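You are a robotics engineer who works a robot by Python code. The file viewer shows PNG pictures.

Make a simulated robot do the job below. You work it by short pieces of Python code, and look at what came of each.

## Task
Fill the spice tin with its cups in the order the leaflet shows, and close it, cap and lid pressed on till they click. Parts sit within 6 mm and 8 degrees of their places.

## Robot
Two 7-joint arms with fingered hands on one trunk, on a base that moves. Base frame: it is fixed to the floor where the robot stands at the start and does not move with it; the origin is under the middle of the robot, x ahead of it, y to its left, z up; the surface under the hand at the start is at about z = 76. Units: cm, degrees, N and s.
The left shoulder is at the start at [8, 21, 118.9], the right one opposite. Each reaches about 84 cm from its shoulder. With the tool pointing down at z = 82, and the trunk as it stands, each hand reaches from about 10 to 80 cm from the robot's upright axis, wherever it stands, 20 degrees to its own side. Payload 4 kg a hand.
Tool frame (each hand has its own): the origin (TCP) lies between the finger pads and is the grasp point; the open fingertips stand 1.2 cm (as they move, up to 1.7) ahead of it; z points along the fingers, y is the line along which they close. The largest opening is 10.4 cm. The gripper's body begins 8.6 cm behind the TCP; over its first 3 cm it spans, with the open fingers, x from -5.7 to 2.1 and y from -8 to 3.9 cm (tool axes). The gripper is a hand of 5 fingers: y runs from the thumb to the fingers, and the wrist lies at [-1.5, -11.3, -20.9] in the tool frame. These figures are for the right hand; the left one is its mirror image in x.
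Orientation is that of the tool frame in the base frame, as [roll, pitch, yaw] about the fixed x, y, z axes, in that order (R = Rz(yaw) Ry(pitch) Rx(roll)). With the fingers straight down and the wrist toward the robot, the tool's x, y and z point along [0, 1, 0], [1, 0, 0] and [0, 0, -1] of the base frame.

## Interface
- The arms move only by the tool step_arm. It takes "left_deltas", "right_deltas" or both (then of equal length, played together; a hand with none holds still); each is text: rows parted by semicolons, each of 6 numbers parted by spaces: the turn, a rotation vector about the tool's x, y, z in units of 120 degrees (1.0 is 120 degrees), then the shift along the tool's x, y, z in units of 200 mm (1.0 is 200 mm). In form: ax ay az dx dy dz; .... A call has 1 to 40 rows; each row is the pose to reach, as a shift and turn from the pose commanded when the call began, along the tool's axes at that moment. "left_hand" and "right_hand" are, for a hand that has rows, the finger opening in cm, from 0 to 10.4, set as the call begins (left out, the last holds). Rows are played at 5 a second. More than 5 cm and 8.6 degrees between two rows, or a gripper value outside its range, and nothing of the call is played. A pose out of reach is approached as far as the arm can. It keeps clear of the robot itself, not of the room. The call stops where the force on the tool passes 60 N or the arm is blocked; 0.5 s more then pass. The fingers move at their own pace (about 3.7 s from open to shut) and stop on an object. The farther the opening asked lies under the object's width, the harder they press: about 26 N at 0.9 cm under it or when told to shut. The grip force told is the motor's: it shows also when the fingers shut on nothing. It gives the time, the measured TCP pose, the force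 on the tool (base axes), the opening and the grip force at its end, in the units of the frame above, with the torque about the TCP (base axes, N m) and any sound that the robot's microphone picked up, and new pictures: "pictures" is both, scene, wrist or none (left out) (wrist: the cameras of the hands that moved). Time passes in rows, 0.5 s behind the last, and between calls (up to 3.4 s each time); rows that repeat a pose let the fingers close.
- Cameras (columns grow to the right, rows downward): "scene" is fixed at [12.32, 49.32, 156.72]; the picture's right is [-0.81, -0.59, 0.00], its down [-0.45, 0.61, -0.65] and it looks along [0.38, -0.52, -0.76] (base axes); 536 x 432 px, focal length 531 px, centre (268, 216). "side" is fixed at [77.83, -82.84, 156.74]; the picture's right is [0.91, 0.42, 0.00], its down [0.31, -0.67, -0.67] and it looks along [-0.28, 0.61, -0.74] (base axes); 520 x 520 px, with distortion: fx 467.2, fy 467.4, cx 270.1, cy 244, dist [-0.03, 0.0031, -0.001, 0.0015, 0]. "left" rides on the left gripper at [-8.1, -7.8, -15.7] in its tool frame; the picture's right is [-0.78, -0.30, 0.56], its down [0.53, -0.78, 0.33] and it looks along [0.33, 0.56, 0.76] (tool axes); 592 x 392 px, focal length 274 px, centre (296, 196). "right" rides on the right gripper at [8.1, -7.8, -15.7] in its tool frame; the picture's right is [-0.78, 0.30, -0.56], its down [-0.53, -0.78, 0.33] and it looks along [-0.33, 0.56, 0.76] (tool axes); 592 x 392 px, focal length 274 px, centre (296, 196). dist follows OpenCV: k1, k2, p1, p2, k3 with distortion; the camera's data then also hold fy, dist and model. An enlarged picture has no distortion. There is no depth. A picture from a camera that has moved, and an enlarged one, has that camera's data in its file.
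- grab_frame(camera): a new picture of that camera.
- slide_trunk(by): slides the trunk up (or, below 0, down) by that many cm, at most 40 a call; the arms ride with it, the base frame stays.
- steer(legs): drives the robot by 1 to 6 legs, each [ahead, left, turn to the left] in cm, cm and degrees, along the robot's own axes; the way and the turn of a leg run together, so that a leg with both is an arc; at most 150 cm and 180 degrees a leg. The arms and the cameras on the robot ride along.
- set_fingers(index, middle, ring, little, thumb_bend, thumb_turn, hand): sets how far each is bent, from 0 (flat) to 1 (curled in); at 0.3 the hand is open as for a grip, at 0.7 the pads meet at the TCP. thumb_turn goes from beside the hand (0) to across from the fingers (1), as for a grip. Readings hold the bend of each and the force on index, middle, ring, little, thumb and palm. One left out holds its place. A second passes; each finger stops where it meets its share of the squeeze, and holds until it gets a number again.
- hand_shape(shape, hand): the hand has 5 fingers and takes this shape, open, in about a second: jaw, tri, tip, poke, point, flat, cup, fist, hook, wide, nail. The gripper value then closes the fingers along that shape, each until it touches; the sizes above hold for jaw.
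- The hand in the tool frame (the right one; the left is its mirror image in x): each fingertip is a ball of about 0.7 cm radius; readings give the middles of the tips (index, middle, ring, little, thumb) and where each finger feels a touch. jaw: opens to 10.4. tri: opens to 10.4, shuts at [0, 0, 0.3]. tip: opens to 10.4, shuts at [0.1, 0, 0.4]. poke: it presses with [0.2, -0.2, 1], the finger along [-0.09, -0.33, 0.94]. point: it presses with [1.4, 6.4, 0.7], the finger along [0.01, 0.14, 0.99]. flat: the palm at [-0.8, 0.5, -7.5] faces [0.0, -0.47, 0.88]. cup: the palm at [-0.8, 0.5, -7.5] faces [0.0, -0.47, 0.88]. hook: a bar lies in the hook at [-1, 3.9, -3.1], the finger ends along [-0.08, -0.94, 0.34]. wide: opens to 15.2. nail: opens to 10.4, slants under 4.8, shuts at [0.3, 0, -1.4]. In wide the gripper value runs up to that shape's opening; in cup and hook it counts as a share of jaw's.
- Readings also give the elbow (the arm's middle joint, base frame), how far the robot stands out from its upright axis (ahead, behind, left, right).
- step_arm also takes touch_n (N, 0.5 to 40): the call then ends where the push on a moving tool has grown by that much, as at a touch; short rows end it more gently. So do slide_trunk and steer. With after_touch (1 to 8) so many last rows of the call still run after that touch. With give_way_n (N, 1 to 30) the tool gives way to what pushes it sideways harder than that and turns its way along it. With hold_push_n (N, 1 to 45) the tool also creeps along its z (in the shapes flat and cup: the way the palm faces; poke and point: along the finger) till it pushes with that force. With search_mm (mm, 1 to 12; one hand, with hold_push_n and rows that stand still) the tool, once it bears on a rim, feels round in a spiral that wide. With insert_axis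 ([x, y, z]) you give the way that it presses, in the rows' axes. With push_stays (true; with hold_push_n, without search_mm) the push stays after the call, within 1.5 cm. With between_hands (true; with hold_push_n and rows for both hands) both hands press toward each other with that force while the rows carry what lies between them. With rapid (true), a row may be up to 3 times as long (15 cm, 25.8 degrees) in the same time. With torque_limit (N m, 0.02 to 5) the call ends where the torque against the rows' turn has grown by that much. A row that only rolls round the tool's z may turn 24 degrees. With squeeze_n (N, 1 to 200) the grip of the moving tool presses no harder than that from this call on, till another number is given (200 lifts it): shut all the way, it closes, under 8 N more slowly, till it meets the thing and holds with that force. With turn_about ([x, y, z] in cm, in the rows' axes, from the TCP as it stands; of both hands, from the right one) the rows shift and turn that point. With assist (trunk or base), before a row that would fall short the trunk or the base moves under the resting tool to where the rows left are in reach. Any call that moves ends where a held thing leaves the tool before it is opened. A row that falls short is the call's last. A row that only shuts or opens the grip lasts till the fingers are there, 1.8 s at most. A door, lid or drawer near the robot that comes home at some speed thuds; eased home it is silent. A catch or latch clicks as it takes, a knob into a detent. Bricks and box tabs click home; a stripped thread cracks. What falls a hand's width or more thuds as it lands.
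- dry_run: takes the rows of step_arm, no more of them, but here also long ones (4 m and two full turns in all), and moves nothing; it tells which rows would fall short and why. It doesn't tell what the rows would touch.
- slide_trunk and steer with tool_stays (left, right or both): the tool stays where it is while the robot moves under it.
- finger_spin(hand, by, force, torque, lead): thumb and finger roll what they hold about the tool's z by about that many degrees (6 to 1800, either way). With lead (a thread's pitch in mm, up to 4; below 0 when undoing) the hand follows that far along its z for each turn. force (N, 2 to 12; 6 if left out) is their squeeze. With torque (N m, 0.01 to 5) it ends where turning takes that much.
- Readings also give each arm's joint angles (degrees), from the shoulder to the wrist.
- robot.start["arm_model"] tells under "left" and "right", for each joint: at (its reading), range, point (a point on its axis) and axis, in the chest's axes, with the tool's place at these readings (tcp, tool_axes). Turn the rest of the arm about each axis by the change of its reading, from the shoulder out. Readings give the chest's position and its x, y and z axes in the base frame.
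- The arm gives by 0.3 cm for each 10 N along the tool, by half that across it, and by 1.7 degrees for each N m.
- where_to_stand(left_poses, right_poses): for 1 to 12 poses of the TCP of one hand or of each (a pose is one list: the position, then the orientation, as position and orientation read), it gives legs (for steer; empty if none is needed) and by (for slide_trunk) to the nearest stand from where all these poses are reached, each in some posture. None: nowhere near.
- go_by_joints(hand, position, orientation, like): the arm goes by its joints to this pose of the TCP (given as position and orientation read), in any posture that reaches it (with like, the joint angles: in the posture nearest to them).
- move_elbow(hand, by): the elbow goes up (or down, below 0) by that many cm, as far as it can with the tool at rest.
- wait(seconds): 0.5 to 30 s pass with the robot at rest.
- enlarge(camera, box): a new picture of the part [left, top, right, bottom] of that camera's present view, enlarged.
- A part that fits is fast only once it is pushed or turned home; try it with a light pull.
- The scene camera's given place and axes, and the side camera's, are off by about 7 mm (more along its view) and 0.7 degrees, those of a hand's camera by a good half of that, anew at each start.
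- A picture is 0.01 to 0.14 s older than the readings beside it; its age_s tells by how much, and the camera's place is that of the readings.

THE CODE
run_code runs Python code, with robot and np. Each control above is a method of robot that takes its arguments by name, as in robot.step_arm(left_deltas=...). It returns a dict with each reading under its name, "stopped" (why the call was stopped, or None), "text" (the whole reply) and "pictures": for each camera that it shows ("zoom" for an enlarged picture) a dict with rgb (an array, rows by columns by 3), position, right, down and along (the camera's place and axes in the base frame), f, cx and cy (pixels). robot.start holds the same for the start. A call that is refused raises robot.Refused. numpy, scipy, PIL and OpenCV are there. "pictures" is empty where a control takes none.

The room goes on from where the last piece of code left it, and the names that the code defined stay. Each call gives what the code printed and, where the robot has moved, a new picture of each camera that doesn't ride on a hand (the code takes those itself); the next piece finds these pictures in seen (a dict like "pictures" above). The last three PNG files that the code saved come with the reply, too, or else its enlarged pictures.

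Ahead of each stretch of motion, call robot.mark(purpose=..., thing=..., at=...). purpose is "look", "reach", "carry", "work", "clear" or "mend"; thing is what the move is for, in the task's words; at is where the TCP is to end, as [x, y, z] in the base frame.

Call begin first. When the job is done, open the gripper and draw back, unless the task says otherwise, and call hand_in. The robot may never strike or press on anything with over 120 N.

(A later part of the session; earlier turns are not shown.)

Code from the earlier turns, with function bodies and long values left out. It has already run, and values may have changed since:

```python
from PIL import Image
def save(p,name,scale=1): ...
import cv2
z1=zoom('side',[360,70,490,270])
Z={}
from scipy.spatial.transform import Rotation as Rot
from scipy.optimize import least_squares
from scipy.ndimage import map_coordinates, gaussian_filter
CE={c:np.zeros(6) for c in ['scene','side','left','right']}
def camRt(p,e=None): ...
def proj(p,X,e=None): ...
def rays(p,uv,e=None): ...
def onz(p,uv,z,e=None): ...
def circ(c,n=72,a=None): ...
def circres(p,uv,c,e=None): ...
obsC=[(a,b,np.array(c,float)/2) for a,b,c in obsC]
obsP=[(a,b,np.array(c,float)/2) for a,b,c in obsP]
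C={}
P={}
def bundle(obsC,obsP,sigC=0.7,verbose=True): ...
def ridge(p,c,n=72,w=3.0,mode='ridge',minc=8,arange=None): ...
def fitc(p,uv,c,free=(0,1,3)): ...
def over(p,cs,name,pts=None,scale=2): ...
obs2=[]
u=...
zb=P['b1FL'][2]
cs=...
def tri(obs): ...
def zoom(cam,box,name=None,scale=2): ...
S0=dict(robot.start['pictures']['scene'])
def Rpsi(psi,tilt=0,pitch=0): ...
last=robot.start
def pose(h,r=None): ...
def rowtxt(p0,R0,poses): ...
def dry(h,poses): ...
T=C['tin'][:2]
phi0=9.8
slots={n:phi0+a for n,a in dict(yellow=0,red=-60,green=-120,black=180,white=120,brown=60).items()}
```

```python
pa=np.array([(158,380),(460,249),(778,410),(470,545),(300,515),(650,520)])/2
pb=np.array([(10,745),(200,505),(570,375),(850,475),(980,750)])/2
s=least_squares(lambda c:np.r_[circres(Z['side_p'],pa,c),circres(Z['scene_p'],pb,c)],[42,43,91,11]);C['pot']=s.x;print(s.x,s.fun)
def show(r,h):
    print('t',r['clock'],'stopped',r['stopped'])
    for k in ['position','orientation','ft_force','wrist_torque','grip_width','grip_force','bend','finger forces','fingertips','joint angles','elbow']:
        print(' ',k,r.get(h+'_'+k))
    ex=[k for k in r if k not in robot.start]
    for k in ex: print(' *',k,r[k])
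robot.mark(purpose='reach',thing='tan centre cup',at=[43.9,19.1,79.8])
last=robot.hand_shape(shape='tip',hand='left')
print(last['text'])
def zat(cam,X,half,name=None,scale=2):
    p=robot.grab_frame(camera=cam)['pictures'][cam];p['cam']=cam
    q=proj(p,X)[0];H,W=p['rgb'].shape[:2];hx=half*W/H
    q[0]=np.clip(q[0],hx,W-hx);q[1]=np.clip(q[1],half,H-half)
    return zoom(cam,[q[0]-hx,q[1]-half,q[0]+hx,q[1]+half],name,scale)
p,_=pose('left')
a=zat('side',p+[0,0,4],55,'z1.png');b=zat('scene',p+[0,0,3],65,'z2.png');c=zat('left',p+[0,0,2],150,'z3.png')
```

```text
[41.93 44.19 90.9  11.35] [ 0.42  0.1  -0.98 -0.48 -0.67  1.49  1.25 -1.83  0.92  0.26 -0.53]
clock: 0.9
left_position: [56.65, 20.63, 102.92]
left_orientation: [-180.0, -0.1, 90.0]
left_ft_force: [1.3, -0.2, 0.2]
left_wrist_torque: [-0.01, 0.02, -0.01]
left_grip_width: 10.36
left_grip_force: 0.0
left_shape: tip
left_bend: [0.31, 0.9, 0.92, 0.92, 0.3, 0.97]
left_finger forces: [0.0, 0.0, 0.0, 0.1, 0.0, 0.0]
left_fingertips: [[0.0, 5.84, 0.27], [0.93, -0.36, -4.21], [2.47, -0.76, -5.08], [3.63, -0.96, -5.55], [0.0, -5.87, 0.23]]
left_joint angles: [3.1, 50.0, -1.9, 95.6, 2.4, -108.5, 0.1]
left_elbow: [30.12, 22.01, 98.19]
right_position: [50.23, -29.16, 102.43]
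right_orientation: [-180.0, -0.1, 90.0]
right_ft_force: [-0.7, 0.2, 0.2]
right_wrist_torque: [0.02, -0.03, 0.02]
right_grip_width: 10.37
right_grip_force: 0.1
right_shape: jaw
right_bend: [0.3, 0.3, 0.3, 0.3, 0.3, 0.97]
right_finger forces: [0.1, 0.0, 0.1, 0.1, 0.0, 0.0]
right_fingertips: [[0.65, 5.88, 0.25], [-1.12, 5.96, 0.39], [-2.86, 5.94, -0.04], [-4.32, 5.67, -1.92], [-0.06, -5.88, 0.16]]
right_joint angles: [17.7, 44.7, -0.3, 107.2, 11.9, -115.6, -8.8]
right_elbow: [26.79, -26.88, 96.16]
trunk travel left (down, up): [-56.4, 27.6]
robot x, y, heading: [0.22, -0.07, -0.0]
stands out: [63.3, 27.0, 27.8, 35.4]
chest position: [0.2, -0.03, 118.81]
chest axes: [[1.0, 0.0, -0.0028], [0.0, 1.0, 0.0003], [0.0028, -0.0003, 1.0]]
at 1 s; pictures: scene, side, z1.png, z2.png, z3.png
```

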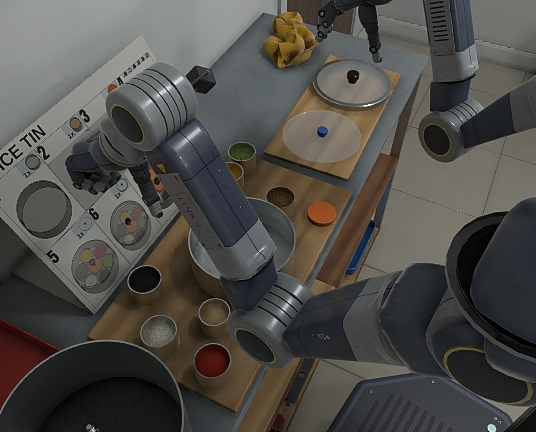

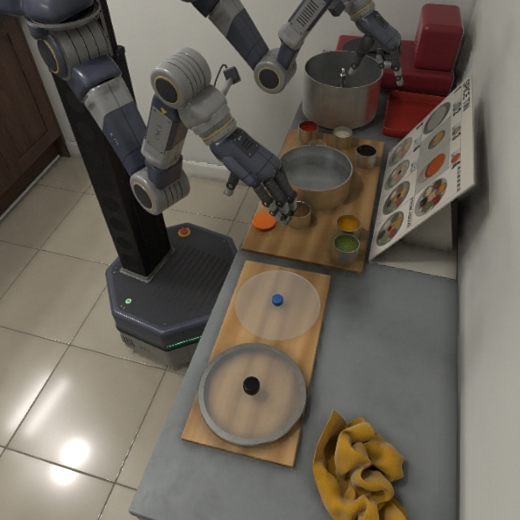

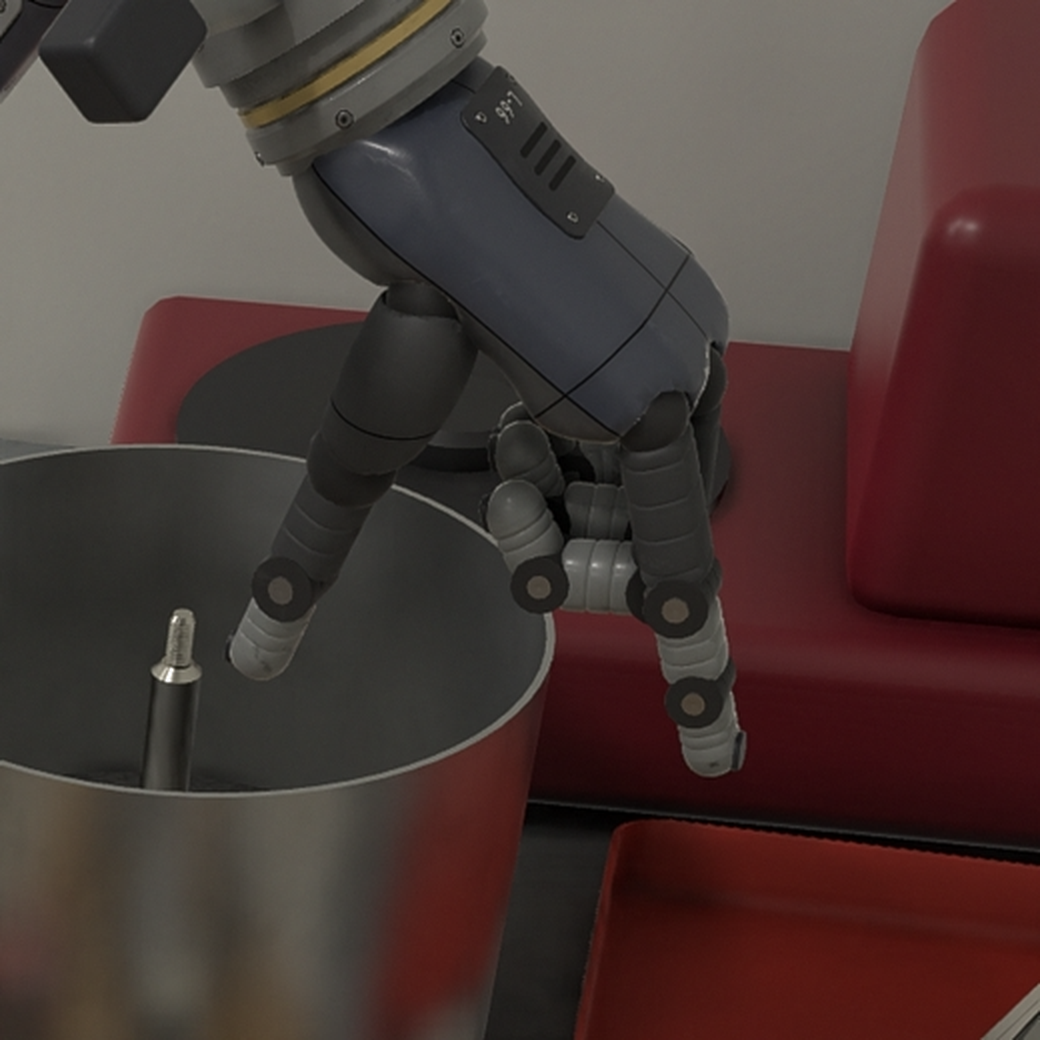

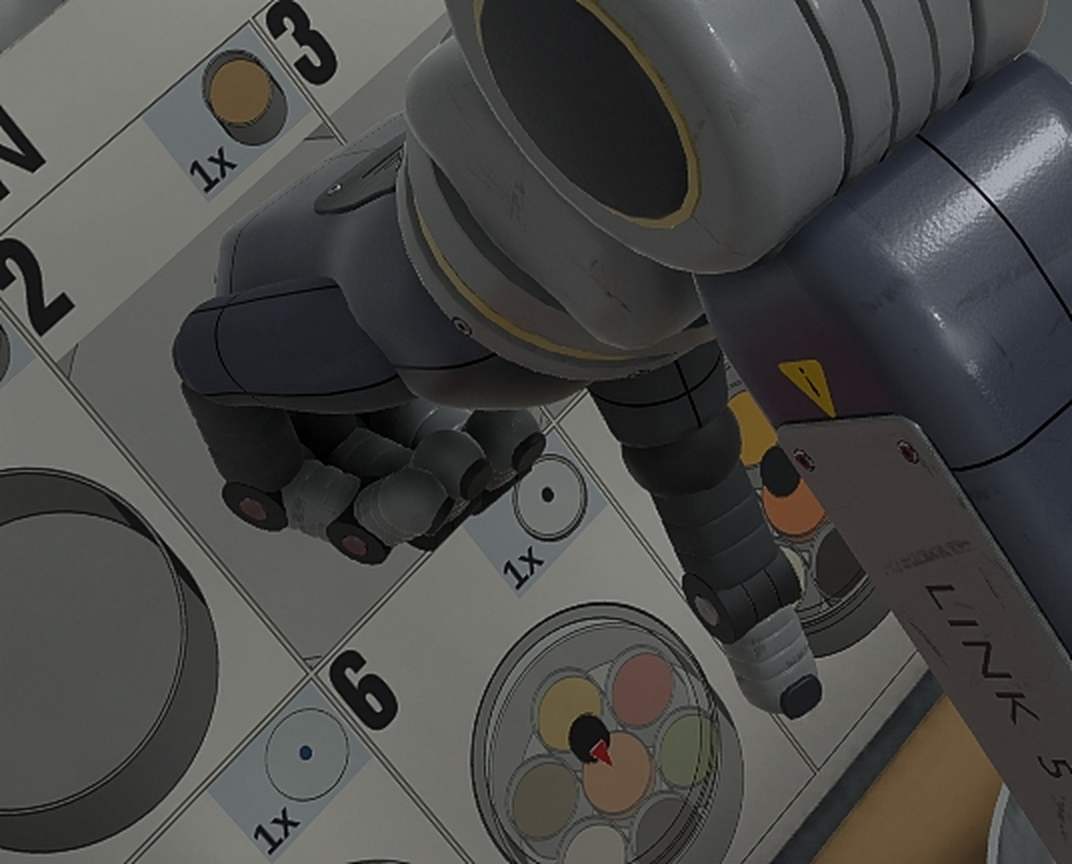

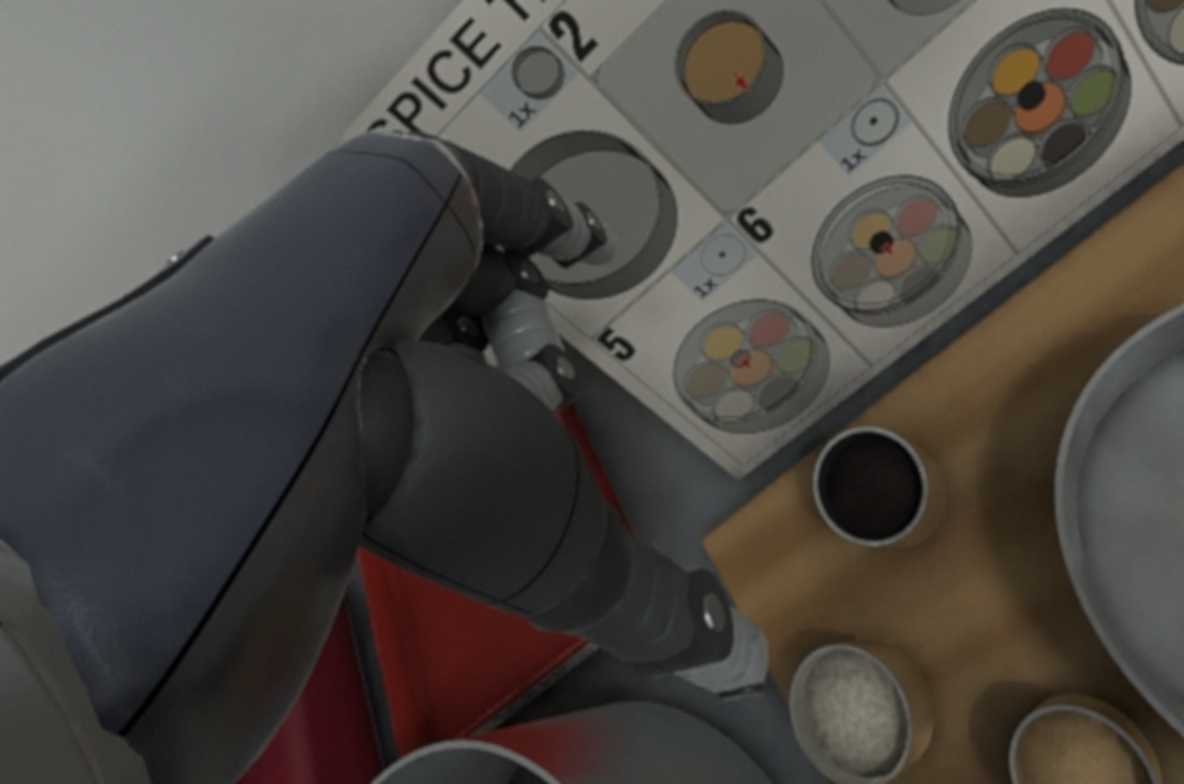

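```python
from scipy.spatial.transform import Slerp
def ony(p,uv,y):
    t,d=rays(p,np.array(uv,float)); return (t+d*((y-t[1])/d[:,1])[:,None])[0]
p0,R0=pose('left')
for n,uv,xt in [('midDIP',(540,586),.2),('idxPIP',(675,609),-1.2),('idxDIP',(692,704),-.8),('thumbIP',(280,590),-.9),('idx tip',(711,748),0),('th tip',(262,650),0)]:
    print(n,R0.T@(ony(a,np.array(uv)/2,p0[1]+xt)-p0))
def plan(p0,R0,wps,v=16,w=38,rad=3.0,n=None):
    # wps: list of (p,R). smooth path with rounded corners, eased at both ends
    ps=[np.array(p0,float)]+[np.array(p,float) for p,R in wps];Rs=[R0]+[R for p,R in wps]
    d=[max(np.linalg.norm(ps[i+1]-ps[i])/v,np.degrees(Rot.from_matrix(Rs[i].T@Rs[i+1]).magnitude())/w,1e-4) for i in range(len(wps))]
    t=np.r_[0,np.cumsum(d)];sl=Slerp(t,Rot.from_matrix(Rs));ps=np.array(ps)
    def lin(s): return np.array([np.interp(s,t,ps[:,k]) for k in range(3)])
    def at(s):
        for i in range(1,len(t)-1):
            la=np.linalg.norm(ps[i]-ps[i-1]);lb=np.linalg.norm(ps[i+1]-ps[i])
            ha=d[i-1]*min(.5,rad/max(la,1e-6));hb=d[i]*min(.5,rad/max(lb,1e-6))
            if t[i]-ha<s<t[i]+hb:
                uu=np.linspace(0,1,50);u=np.interp(s,(1-uu)**2*(t[i]-ha)+2*uu*(1-uu)*t[i]+uu**2*(t[i]+hb),uu)
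                return (1-u)**2*lin(t[i]-ha)+2*u*(1-u)*ps[i]+u*u*lin(t[i]+hb)
        return lin(s)
    ramp=0.5;N=n or max(3,int(np.ceil((t[-1]+ramp)*5)))
    k=(np.arange(N)+.5)/5;vel=np.minimum(1,np.minimum(k,N/5-k)/ramp);s=np.cumsum(vel)/vel.sum()*t[-1];s=np.minimum(s,t[-1])
    return [(at(x),sl(x).as_matrix()) for x in s]
def brief(r,h):
    print('t',r['clock'],'stop:',r['stopped'],h,'pos',r[h+'_position'],'ori',r[h+'_orientation'],'F',r[h+'_ft_force'],'T',r[h+'_wrist_torque'],'w',r[h+'_grip_width'],'gf',r[h+'_grip_force'],'ff',r[h+'_finger forces'],'tips',r[h+'_fingertips'][0],r[h+'_fingertips'][4],'q',r[h+'_joint angles'],'elb',r[h+'_elbow'])
    for k in r:
        if k not in robot.start: print('  *',k,r[k])
def go(h,wps,grip=None,v=16,w=38,rad=3.0,hold=0,n=None,**kw):
    global last
    p0,R0=pose(h);rows=plan(p0,R0,wps,v,w,rad,n);rows+=[rows[-1]]*hold
    args={h+'_deltas':rowtxt(p0,R0,rows)}
    d=robot.dry_run(**args)['text']
    if not d.startswith('every row'): raise RuntimeError(d)
    if grip is not None: args[h+'_hand']=grip
    last=robot.step_arm(**args,**kw);brief(last,h);return last
def still(h,n,grip=None,**kw):
    global last
    args={h+'_deltas':'; '.join(['0 0 0 0 0 0']*n)}
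    if grip is not None: args[h+'_hand']=grip
    last=robot.step_arm(**args,**kw);brief(last,h);return last
def rel(h,ds,grip=None,**kw):
    # base-frame shifts from the commanded pose
    global last
    p0,R0=pose(h)
    args={h+'_deltas':rowtxt(p0,R0,[(p0+np.array(d,float),R0) for d in ds])}
    if grip is not None: args[h+'_hand']=grip
    last=robot.step_arm(**args,**kw);brief(last,h);return last
c=C['tan']
robot.mark(purpose='reach',thing='tan centre cup',at=[c[0],c[1],80.1])
go('left',[([c[0]+1,c[1],90],Rpsi(0)),([c[0],c[1],83.5],Rpsi(0))],grip=6.8)
p,_=pose('left')
Z['side_1']=zat('side',p,45,'z1.png');Z['scene_1']=zat('scene',p,60,'z2.png');Z['left_1']=zat('left',p+[0,-3,-2],130)
over(Z['left_1'],list(C.values()),'z3.png',proj(Z['left_1'],p+np.array(last['left_fingertips'])@pose('left')[1].T))
```

```text
midDIP [ 0.2   0.8  -2.51]
idxPIP [-1.19  4.38 -3.29]
idxDIP [-0.8   5.18 -0.83]
thumbIP [-0.9  -5.41 -1.66]
idx tip [-0.    5.74  0.6 ]
th tip [-0.   -5.91  0.46]
t 3.6 stop: None left pos [43.87, 19.21, 83.39] ori [-180.0, -0.1, 90.0] F [-0.7, -0.5, -0.8] T [0.0, -0.02, 0.03] w 6.83 gf 0.0 ff [0.0, 0.0, 0.1, 0.1, 0.0, 0.0] tips [-0.05, 4.1, 0.45] [0.02, -4.14, 0.31] q [2.5, 1.2, -3.2, 116.3, -0.4, -80.5, 0.8] elb [6.6, 21.08, 88.66]
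  * left joints allow a turn about the tool's z of [220.0, -200.0]
at 4 s; pictures: scene, side, z1.png, z2.png, z3.png
```

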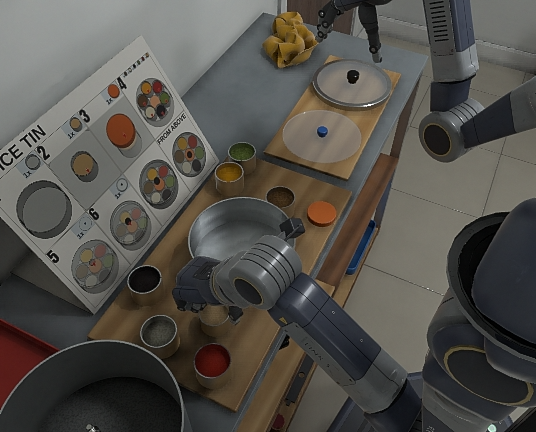

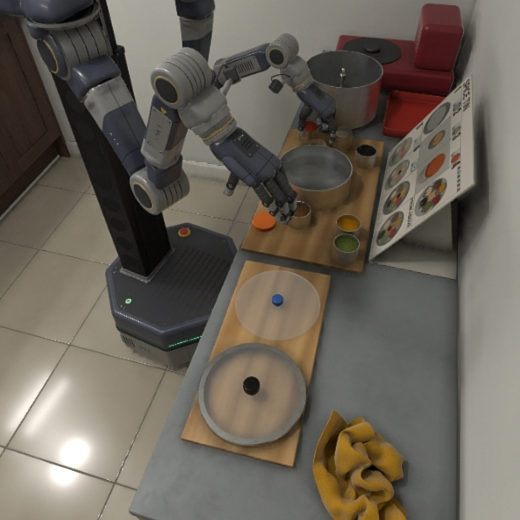

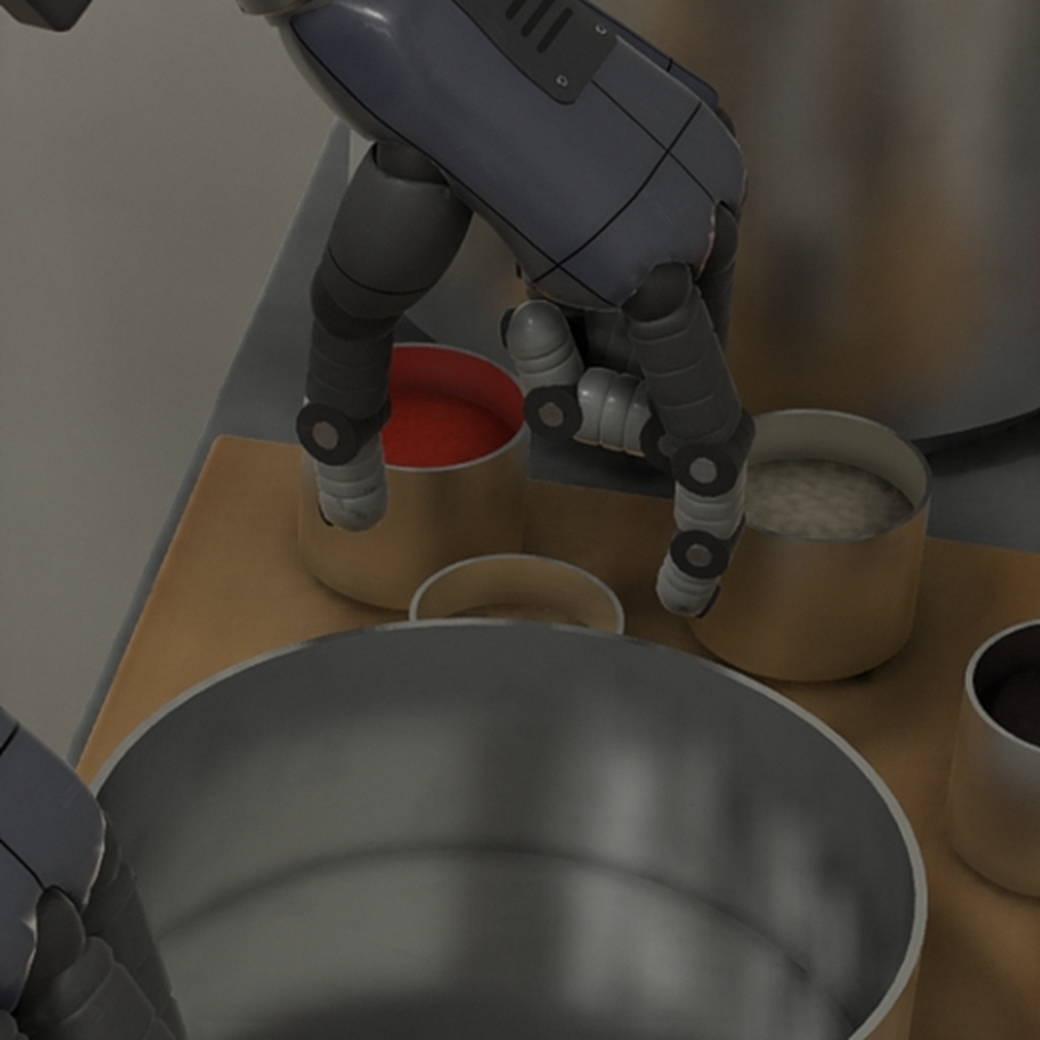

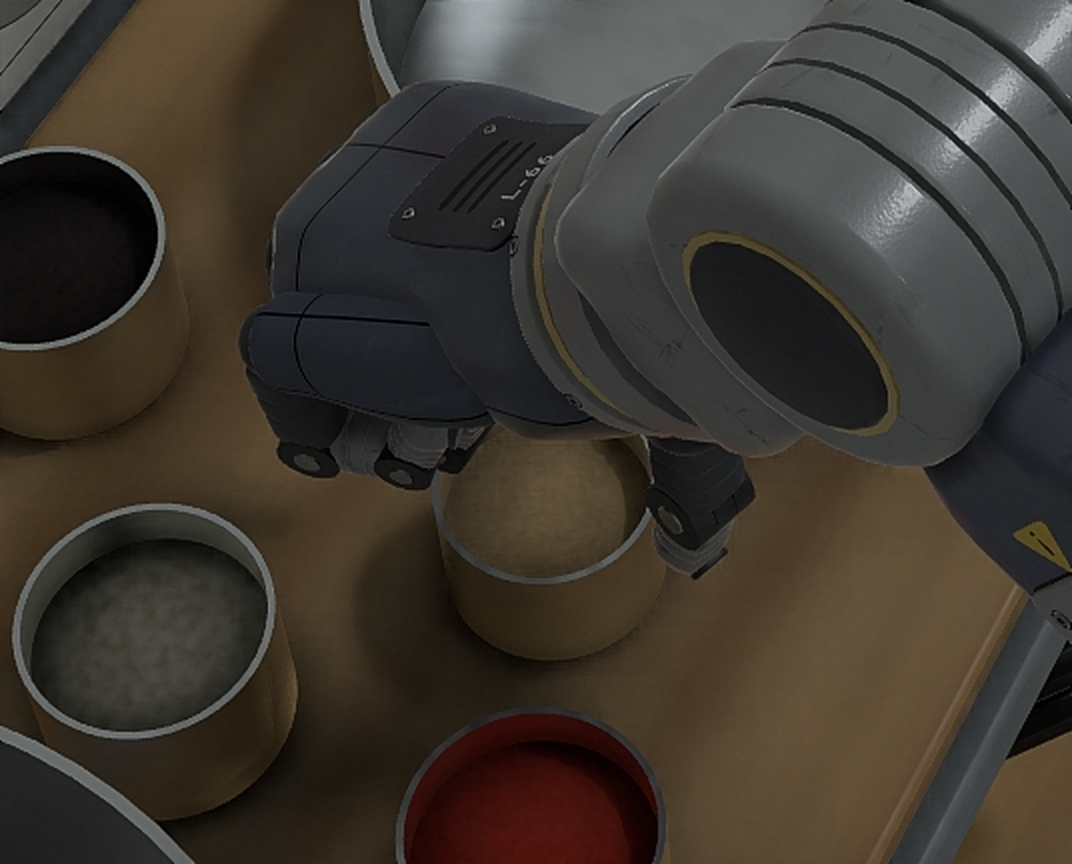

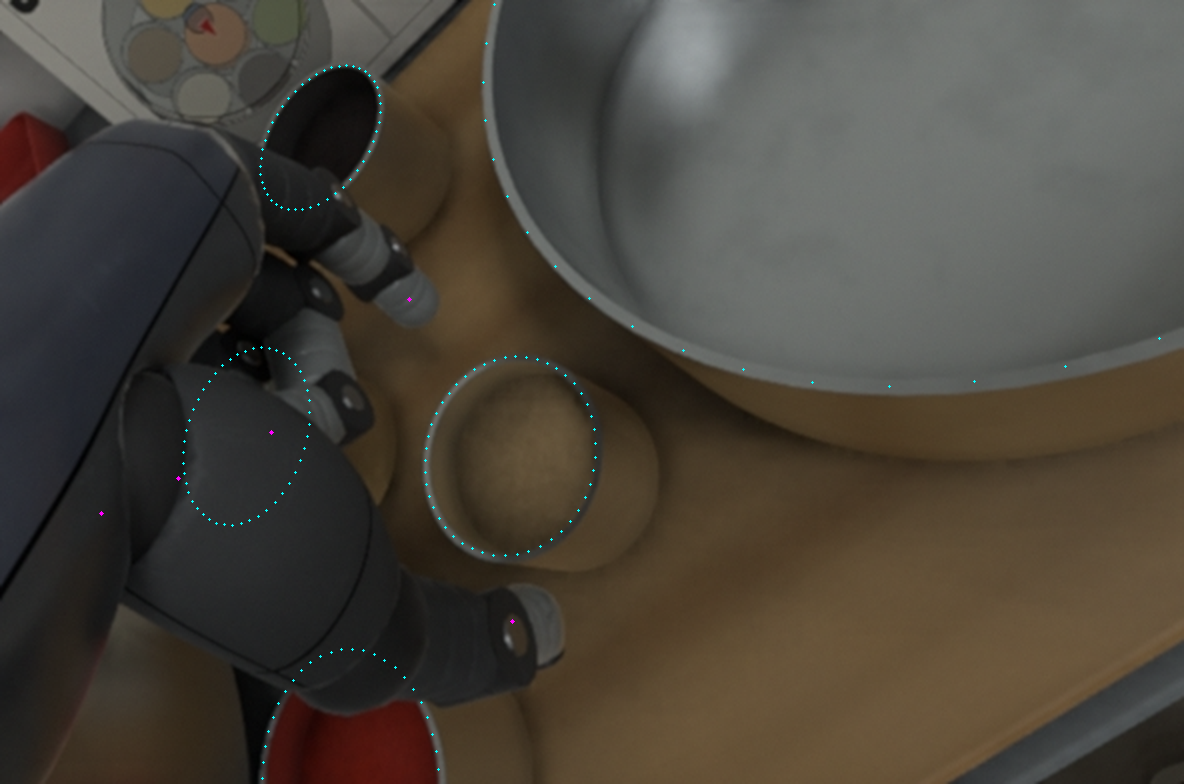

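```python
obsK=[]
def tipsW(h):
    p,R=pose(h);return p+np.array(last[h+'_fingertips'])@R.T
tw=tipsW('left')
print(proj(Z['side_1'],tw)*2, proj(Z['scene_1'],tw)*2)
obsK+=[('side_1',tw[0],np.array((687,585))/2),('side_1',tw[4],np.array((353,497))/2),('left_1',tw[0],np.array((411,300))/2),('side_1',tw[1],np.array((537,332))/2)]
def bundle(obsC,obsP,sigC=0.4,verbose=True):
    cams=list(CE);cn=sorted({b for a,b,c in obsC});pn=sorted({b for a,b,c in obsP})
    x0=np.concatenate([CE[c] for c in cams]+[C[c] for c in cn]+[P[p] for p in pn])
    def un(x):
        ce={c:x[6*i:6*i+6] for i,c in enumerate(cams)};o=6*len(cams)
        cc={c:x[o+4*i:o+4*i+4] for i,c in enumerate(cn)};o+=4*len(cn)
        pp={c:x[o+3*i:o+3*i+3] for i,c in enumerate(pn)}
        return ce,cc,pp
    def f(x):
        ce,cc,pp=un(x);r=[]
        for c in cams:
            s=np.array([.4,.4,.6,.4,.4,.4])*(1 if c in('scene','side') else .55)
            r.append(ce[c]/s)
        for a,b,uv in obsC:
            r.append(circres(Z[a],uv,cc[b],ce[Z[a]['cam']])/sigC*min(1,np.sqrt(12/len(uv))))
        for a,b,uv in obsP:
            r.append((proj(Z[a],pp[b],ce[Z[a]['cam']])[0]-uv)/1.5)
        for a,X,uv in obsK:
            r.append((proj(Z[a],X,ce[Z[a]['cam']])[0]-uv)/1.5)
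        zs=np.array([pp[b][2] for b in pn if b[0]=='b']);r.append((zs-zs.mean())/0.03)
        zs=np.array([cc[b][2] for b in cn if b in('red','white','black','yellow','green','brown')]);r.append((zs-zs.mean())/0.02)
        zs=np.array([cc[b][3] for b in cn if b in('red','white','black','yellow','green','brown')]);r.append((zs-zs.mean())/0.01)
        return np.concatenate(r)
    s=least_squares(f,x0,loss='soft_l1',max_nfev=30)
    ce,cc,pp=un(s.x);CE.update(ce);C.update(cc);P.update(pp)
    if verbose:
        print('cost',s.cost,len(s.fun))
        for d in (ce,cc):
            for k,v in d.items(): print(k,v)
def meas(p,c,w=5,mode='ridge',free=(0,1),minc=5,n=120,arange=None):
    u=ridge(p,c,n=n,w=w,mode=mode,minc=minc,arange=arange)
    if len(u)<8: return c,u
    c2,r=fitc(p,u,c,free)
    u=ridge(p,c2,n=n,w=2,mode=mode,minc=minc,arange=arange)
    if len(u)<8: return c,u
    c2,r=fitc(p,u,c2,free)
    return c2,u[np.abs(r)<.6]
for b in ['tan','black']:
    c2,u=meas(Z['left_1'],C[b],free=(0,1,3));print(b,c2,len(u));obs2.append(('left_1',b,u))
obs2.append(('left_1','tin',np.array([(490,40),(491,120),(529,232),(591,298),(684,351),(812,383),(975,383),(1160,341)])/2))
bundle(obs2,obsP)
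Z['scene_t']=zoom('scene',[170,130,350,275]);over(Z['scene_t'],list(C.values()),'z1.png')
Z['scene_l']=zoom('scene',[160,125,220,185],'z2.png')
```

```text
[[686.47 582.51]
 [534.35 325.87]
 [551.59 257.01]
 [563.86 200.49]
 [359.89 492.67]] [[397.71 342.84]
 [508.08 351.21]
 [463.31 391.43]
 [428.94 419.67]
 [683.85 535.56]]
tan [43.84 19.05 80.83  2.49] 102
black [57.28 21.39 81.23  2.78] 80
cost 125.57267497738042 3001
scene [ 0.34  0.07 -0.16 -0.48  0.46 -0.14]
side [-0.1  -0.03 -0.01  0.27 -0.28  0.4 ]
left [-0.03 -0.06  0.43 -0.38  0.59 -0.04]
right [ 0.06 -0.42 -0.37  0.13  0.13 -0.1 ]
bknob [ 54.81 -31.26  78.77   1.17]
black [57.19 21.4  81.32  2.74]
brown [49.47 -7.35 81.32  2.75]
cap [ 42.25 -11.22  78.23   2.83]
green [ 63.14 -12.97  81.32   2.75]
inner [ 54.78 -31.22  77.16   8.83]
kknob [ 58.73 -51.04  80.66   1.47]
lid_in [ 58.68 -51.05  78.43   8.59]
red [38.67 25.81 81.33  2.74]
tan [43.88 19.1  80.92  2.48]
tin [48.18  6.18 83.89  9.18]
white [48.58 27.03 81.35  2.74]
yellow [61.55 -6.79 81.32  2.75]
at 4 s; pictures: z1.png, z2.png
```

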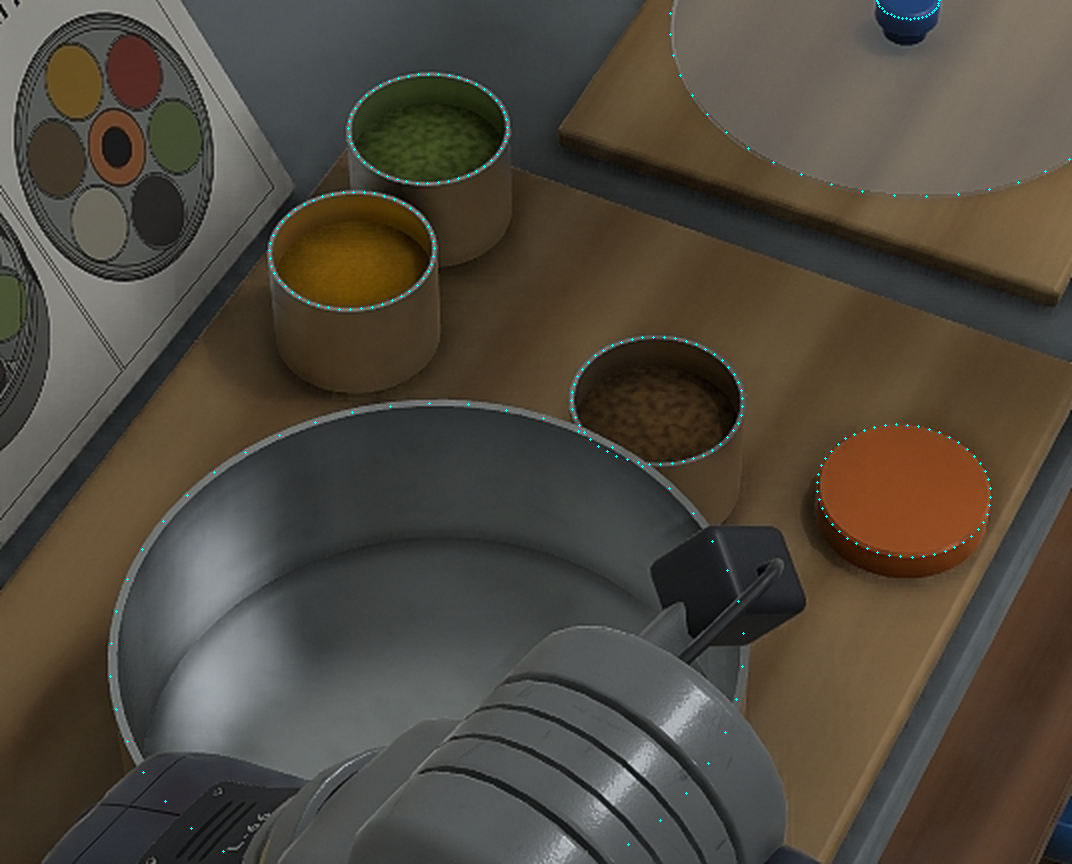

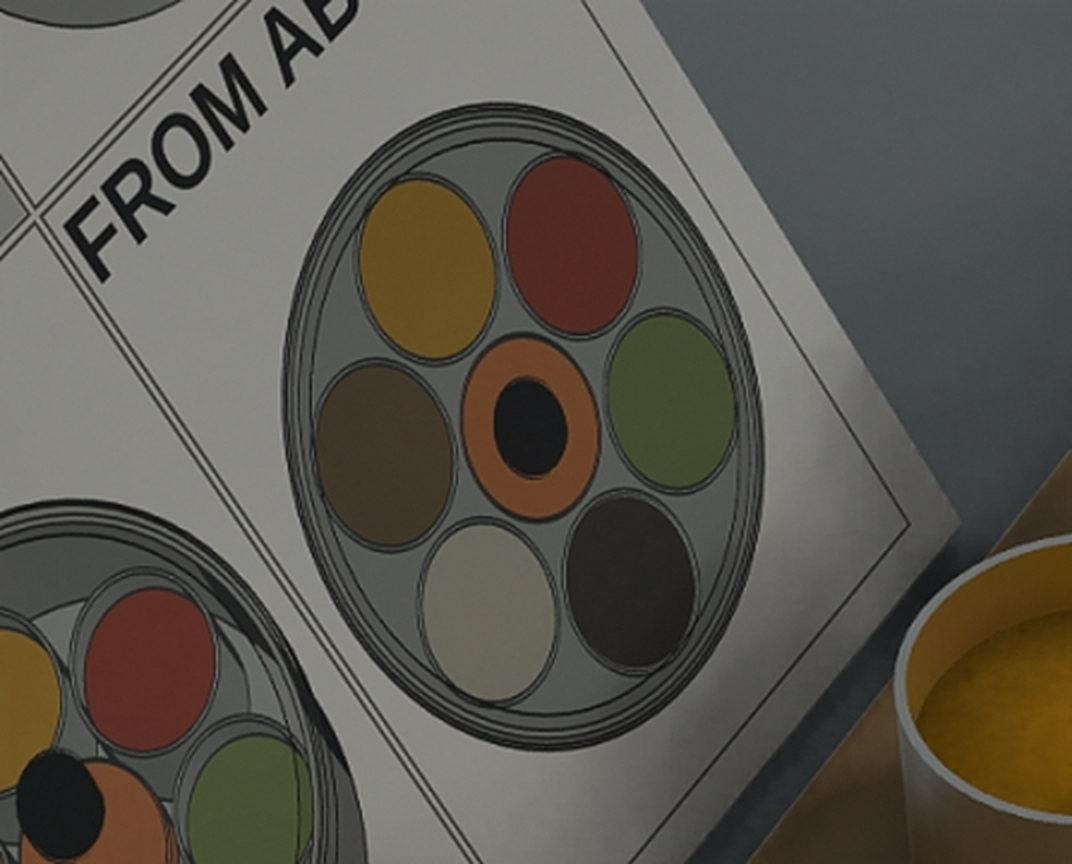

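```python
c2,u=meas(Z['scene_t'],C['tin'],w=2);obs2.append(('scene_t','tin',u));print(c2)
c=C['tan']
go('left',[([c[0]-.02,c[1]-.03,80.2],Rpsi(0))],v=8)
still('left',3,grip=0,squeeze_n=8)
p,_=pose('left')
a=zat('side',p,45,'z1.png');b=zat('left',p,90);over(b,list(C.values()),'z2.png',proj(b,tipsW('left')))
print(last['text'])
```

```text
[48.18  6.14 83.89  9.18]
t 5.6 stop: None left pos [43.65, 18.91, 80.37] ori [-180.0, -0.1, 90.0] F [0.0, 0.0, -0.1] T [0.03, -0.01, -0.03] w 6.83 gf 0.1 ff [0.1, 0.0, 0.1, 0.1, 0.0, 0.0] tips [-0.05, 4.1, 0.45] [0.02, -4.14, 0.31] q [2.3, -2.3, -3.4, 112.7, -0.8, -73.4, 1.0] elb [4.7, 21.35, 88.85]
  * left joints allow a turn about the tool's z of [220.0, -80.0]
t 7.9 stop: None left pos [43.66, 18.92, 80.36] ori [-180.0, -0.1, 90.0] F [1.2, 0.0, 0.4] T [-0.01, -0.01, -0.03] w 4.47 gf 7.9 ff [7.2, 0.1, 0.0, 0.1, 7.3, 0.1] tips [0.02, 2.79, 0.38] [-0.03, -3.35, 0.32] q [2.3, -2.3, -3.4, 112.7, -0.8, -73.4, 1.0] elb [4.7, 21.35, 88.85]
  * left_mean force [0.18, -0.06, -0.13]
  * left_touch [[-0.08, 2.21, 0.41], None, None, None, [-0.03, -2.82, 0.36]]
  * right_mean force [0.0, -0.03, 0.03]
  * left joints allow a turn about the tool's z of [220.0, -80.0]
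clock: 7.9
left_position: [43.66, 18.92, 80.36]
left_orientation: [-180.0, -0.1, 90.0]
left_ft_force: [1.2, 0.0, 0.4]
left_mean force: [0.18, -0.06, -0.13]
left_wrist_torque: [-0.01, -0.01, -0.03]
left_grip_width: 4.47
left_grip_force: 7.9
left_shape: tip
left_bend: [0.54, 0.99, 1.0, 1.0, 0.51, 1.0]
left_finger forces: [7.2, 0.1, 0.0, 0.1, 7.3, 0.1]
left_fingertips: [[0.02, 2.79, 0.38], [0.87, -0.29, -5.58], [2.53, -0.65, -6.41], [3.53, -0.69, -6.86], [-0.03, -3.35, 0.32]]
left_touch: [[-0.08, 2.21, 0.41], -, -, -, [-0.03, -2.82, 0.36]]
left_joint angles: [2.3, -2.3, -3.4, 112.7, -0.8, -73.4, 1.0]
left_elbow: [4.7, 21.35, 88.85]
right_position: [50.23, -29.17, 102.43]
right_orientation: [-180.0, -0.1, 90.0]
right_ft_force: [-0.3, -0.9, 0.2]
right_mean force: [0.0, -0.03, 0.03]
right_wrist_torque: [0.0, -0.01, 0.02]
right_grip_width: 10.37
right_grip_force: 0.0
right_shape: jaw
right_bend: [0.3, 0.3, 0.3, 0.3, 0.3, 0.97]
right_finger forces: [0.0, 0.0, 0.2, 0.0, 0.0, 0.1]
right_fingertips: [[0.65, 5.88, 0.25], [-1.12, 5.96, 0.39], [-2.86, 5.94, -0.04], [-4.32, 5.67, -1.92], [-0.06, -5.88, 0.16]]
right_joint angles: [17.7, 44.7, -0.3, 107.0, 11.8, -115.4, -8.8]
right_elbow: [26.79, -26.88, 96.16]
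left joints allow a turn about the tool's z of: [220.0, -80.0]
trunk travel left (down, up): [-56.4, 27.6]
robot x, y, heading: [0.22, -0.07, -0.0]
stands out: [57.9, 27.0, 27.7, 35.4]
chest position: [0.22, -0.04, 118.75]
chest axes: [[1.0, 0.0, -0.0021], [0.0, 1.0, 0.0003], [0.0021, -0.0003, 1.0]]
at 8 s; pictures: scene, side, z1.png, z2.png
```

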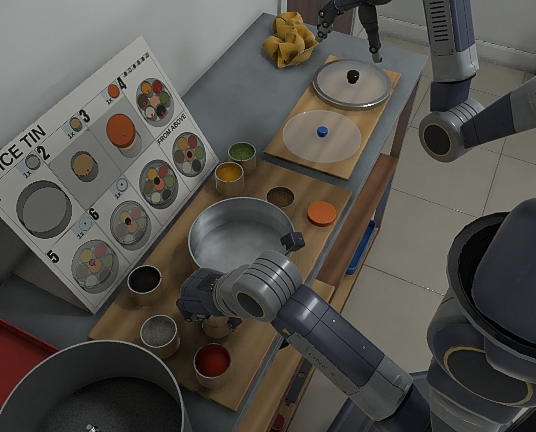

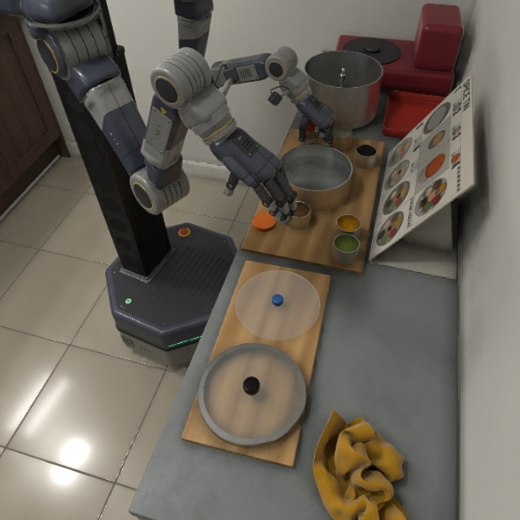

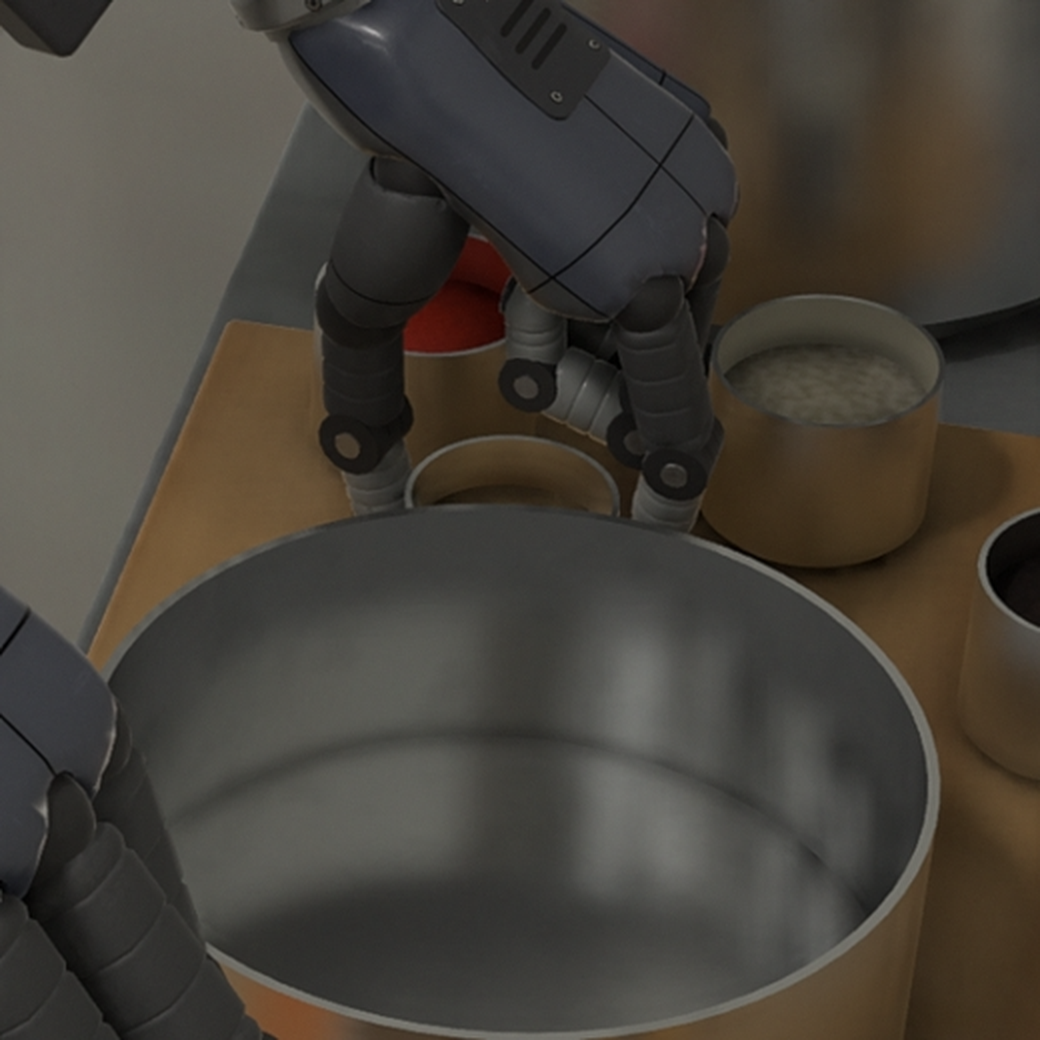

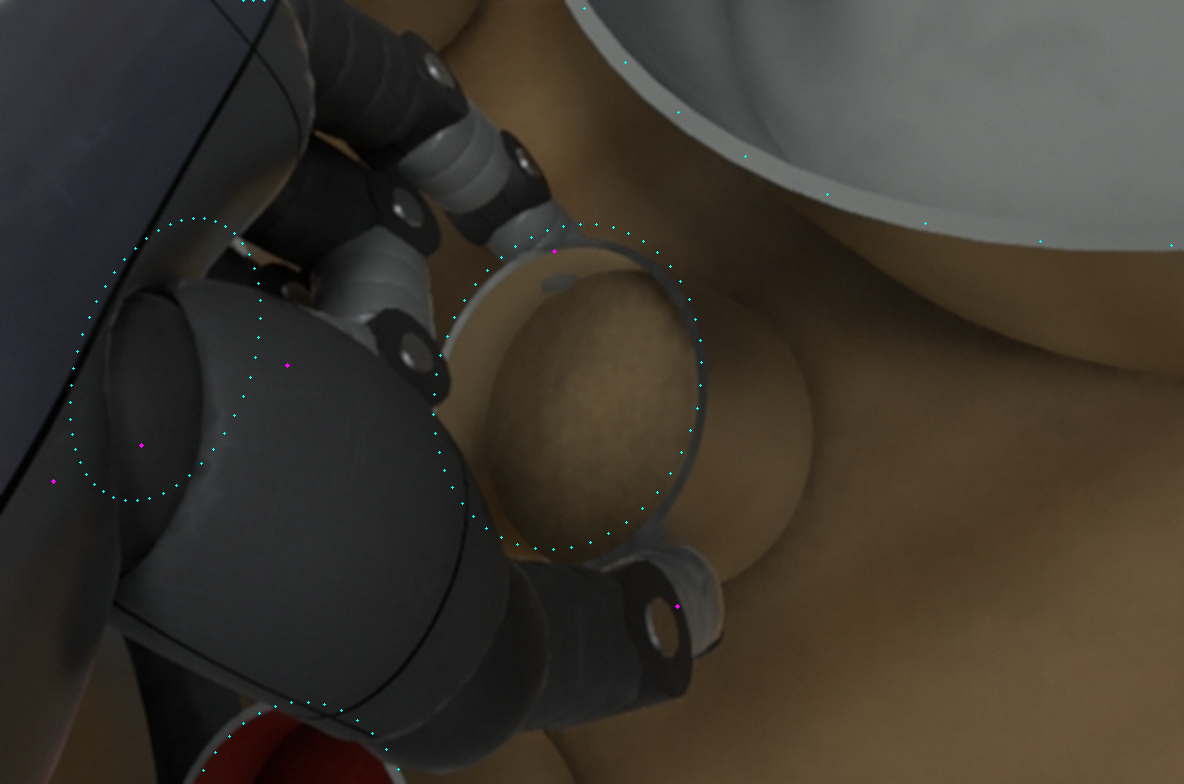

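```python
p,R=pose('left')
cs=zat('scene',p,45)
for im,w in((b,12),(a,6),(cs,8)):
    c2,u=meas(im,C['tan']+[-.3,0,0,0],w=w,minc=3);print(im['cam'],c2,len(u),R.T@(c2[:3]-p))
uv=np.array([(447,345),(480,290),(530,254),(595,243),(660,272),(697,335),(703,400),(685,480),(660,520)])/2
c2,r=fitc(b,uv,C['tan'],(0,1,3));print(c2,r,R.T@(c2[:3]-p))
uv=np.array([(583,10),(625,64),(680,116),(745,160),(826,197),(925,226),(1040,242),(1172,243)])/2
c2,r=fitc(b,uv,C['tin'],(0,1));print(c2,r)
over(cs,list(C.values()),'z1.png',proj(cs,tipsW('left')))
```

```text
left [43.61 19.19 80.92  2.48] 40 [ 0.27 -0.05 -0.56]
side [43.48 19.12 80.92  2.48] 67 [ 0.2  -0.18 -0.56]
scene [43.51 19.13 80.92  2.48] 26 [ 0.21 -0.15 -0.56]
[43.56 19.25 80.92  2.54] [ 0.11 -0.9  -0.04  0.56 -0.22 -0.    0.8  -0.15  0.04] [ 0.33 -0.1  -0.56]
[48.18  6.21 83.89  9.18] [-0.01  0.48  0.14 -0.34 -0.26 -0.21  0.58  1.98]
at 8 s; pictures: z1.png
```

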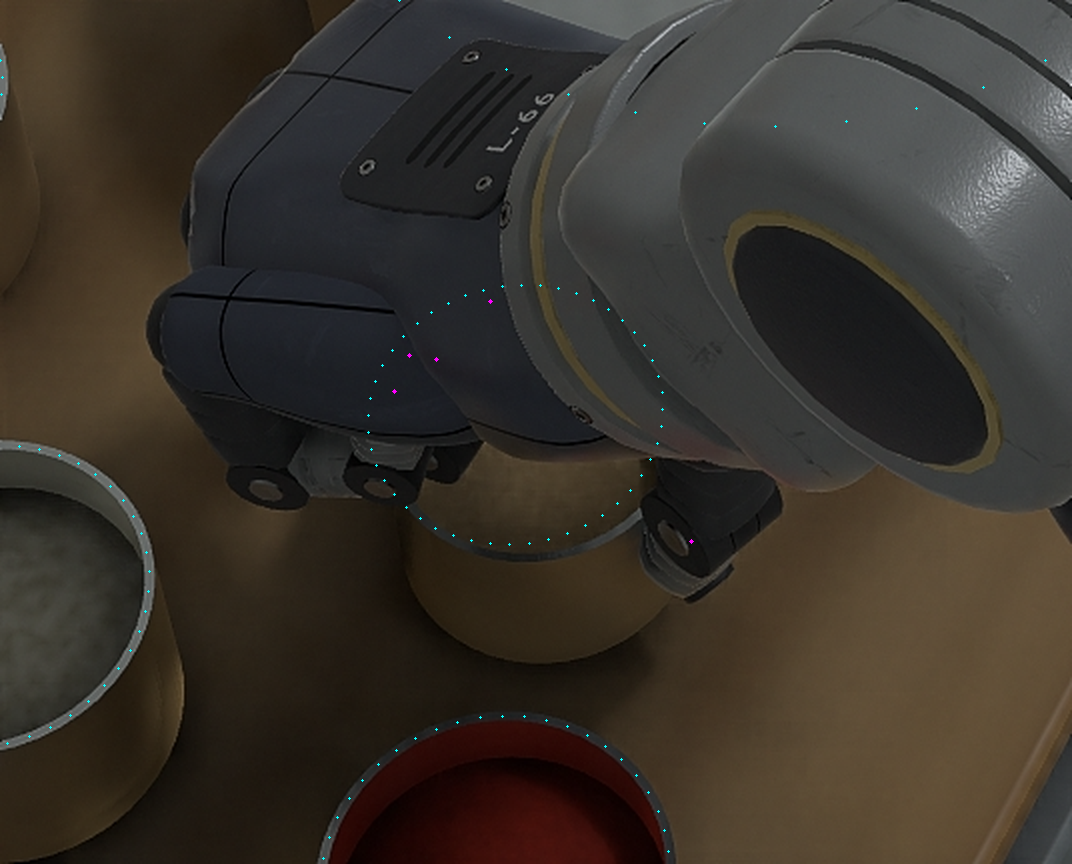

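```python
T=np.array([48.18,6.16])
off=np.array([.22,-.17,-.56])
R=Rpsi(0);tgt=np.r_[T,0]-R@off*[1,1,0]
robot.mark(purpose='carry',thing='tan centre cup',at=[tgt[0],tgt[1],80.55])
p,_=pose('left')
go('left',[([p[0],p[1],89.5],R),([tgt[0],tgt[1],89.5],R),([tgt[0],tgt[1],82],R)],v=12,rad=2.5)
def held(h,off,r,half=50,w=6):
    p,R=pose(h);c0=np.r_[p+R@off,r];out={}
    for i,(cam,hf) in enumerate((('side',half),('scene',half+10),(h,130))):
        im=zat(cam,c0[:3],hf)
        c2,u=meas(im,c0,w=w,minc=3);t2,ut=meas(im,C['tin'],w=3,minc=3)
        print(cam,'cup',c2,len(u),'tool',R.T@(c2[:3]-p),'tin',t2[:2],len(ut))
        over(im,[c2,t2],'z%d.png'%(i+1));out[cam]=(im,c2,len(u))
    return out
o=held('left',off,2.48)
```

```text
t 11.4 stop: None left pos [48.45, 6.03, 82.02] ori [180.0, 0.3, 89.9] F [0.0, 0.2, 0.4] T [0.06, 0.0, 0.0] w 4.45 gf 7.8 ff [7.3, 0.0, 0.0, 0.1, 7.3, 0.0] tips [0.02, 2.79, 0.38] [-0.03, -3.32, 0.27] q [-13.3, 14.0, -13.6, 99.8, -12.9, -79.8, 26.1] elb [13.41, 20.06, 88.96]
  * left_touch [[0.1, 2.18, 0.41], None, None, None, [0.04, -2.88, 0.29]]
  * left joints allow a turn about the tool's z of [210.0, -160.0]
side cup [48.23  6.11 82.58  2.48] 88 tool [ 0.08 -0.22 -0.56] tin [48.07  6.18] 49
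scene cup [48.32  6.16 82.58  2.48] 40 tool [ 0.13 -0.13 -0.56] tin [48.12  6.21] 38
left cup [48.25  6.13 82.58  2.48] 47 tool [ 0.09 -0.2  -0.56] tin [48.06  6.16] 32
at 11 s; pictures: scene, side, z1.png, z2.png, z3.png
```

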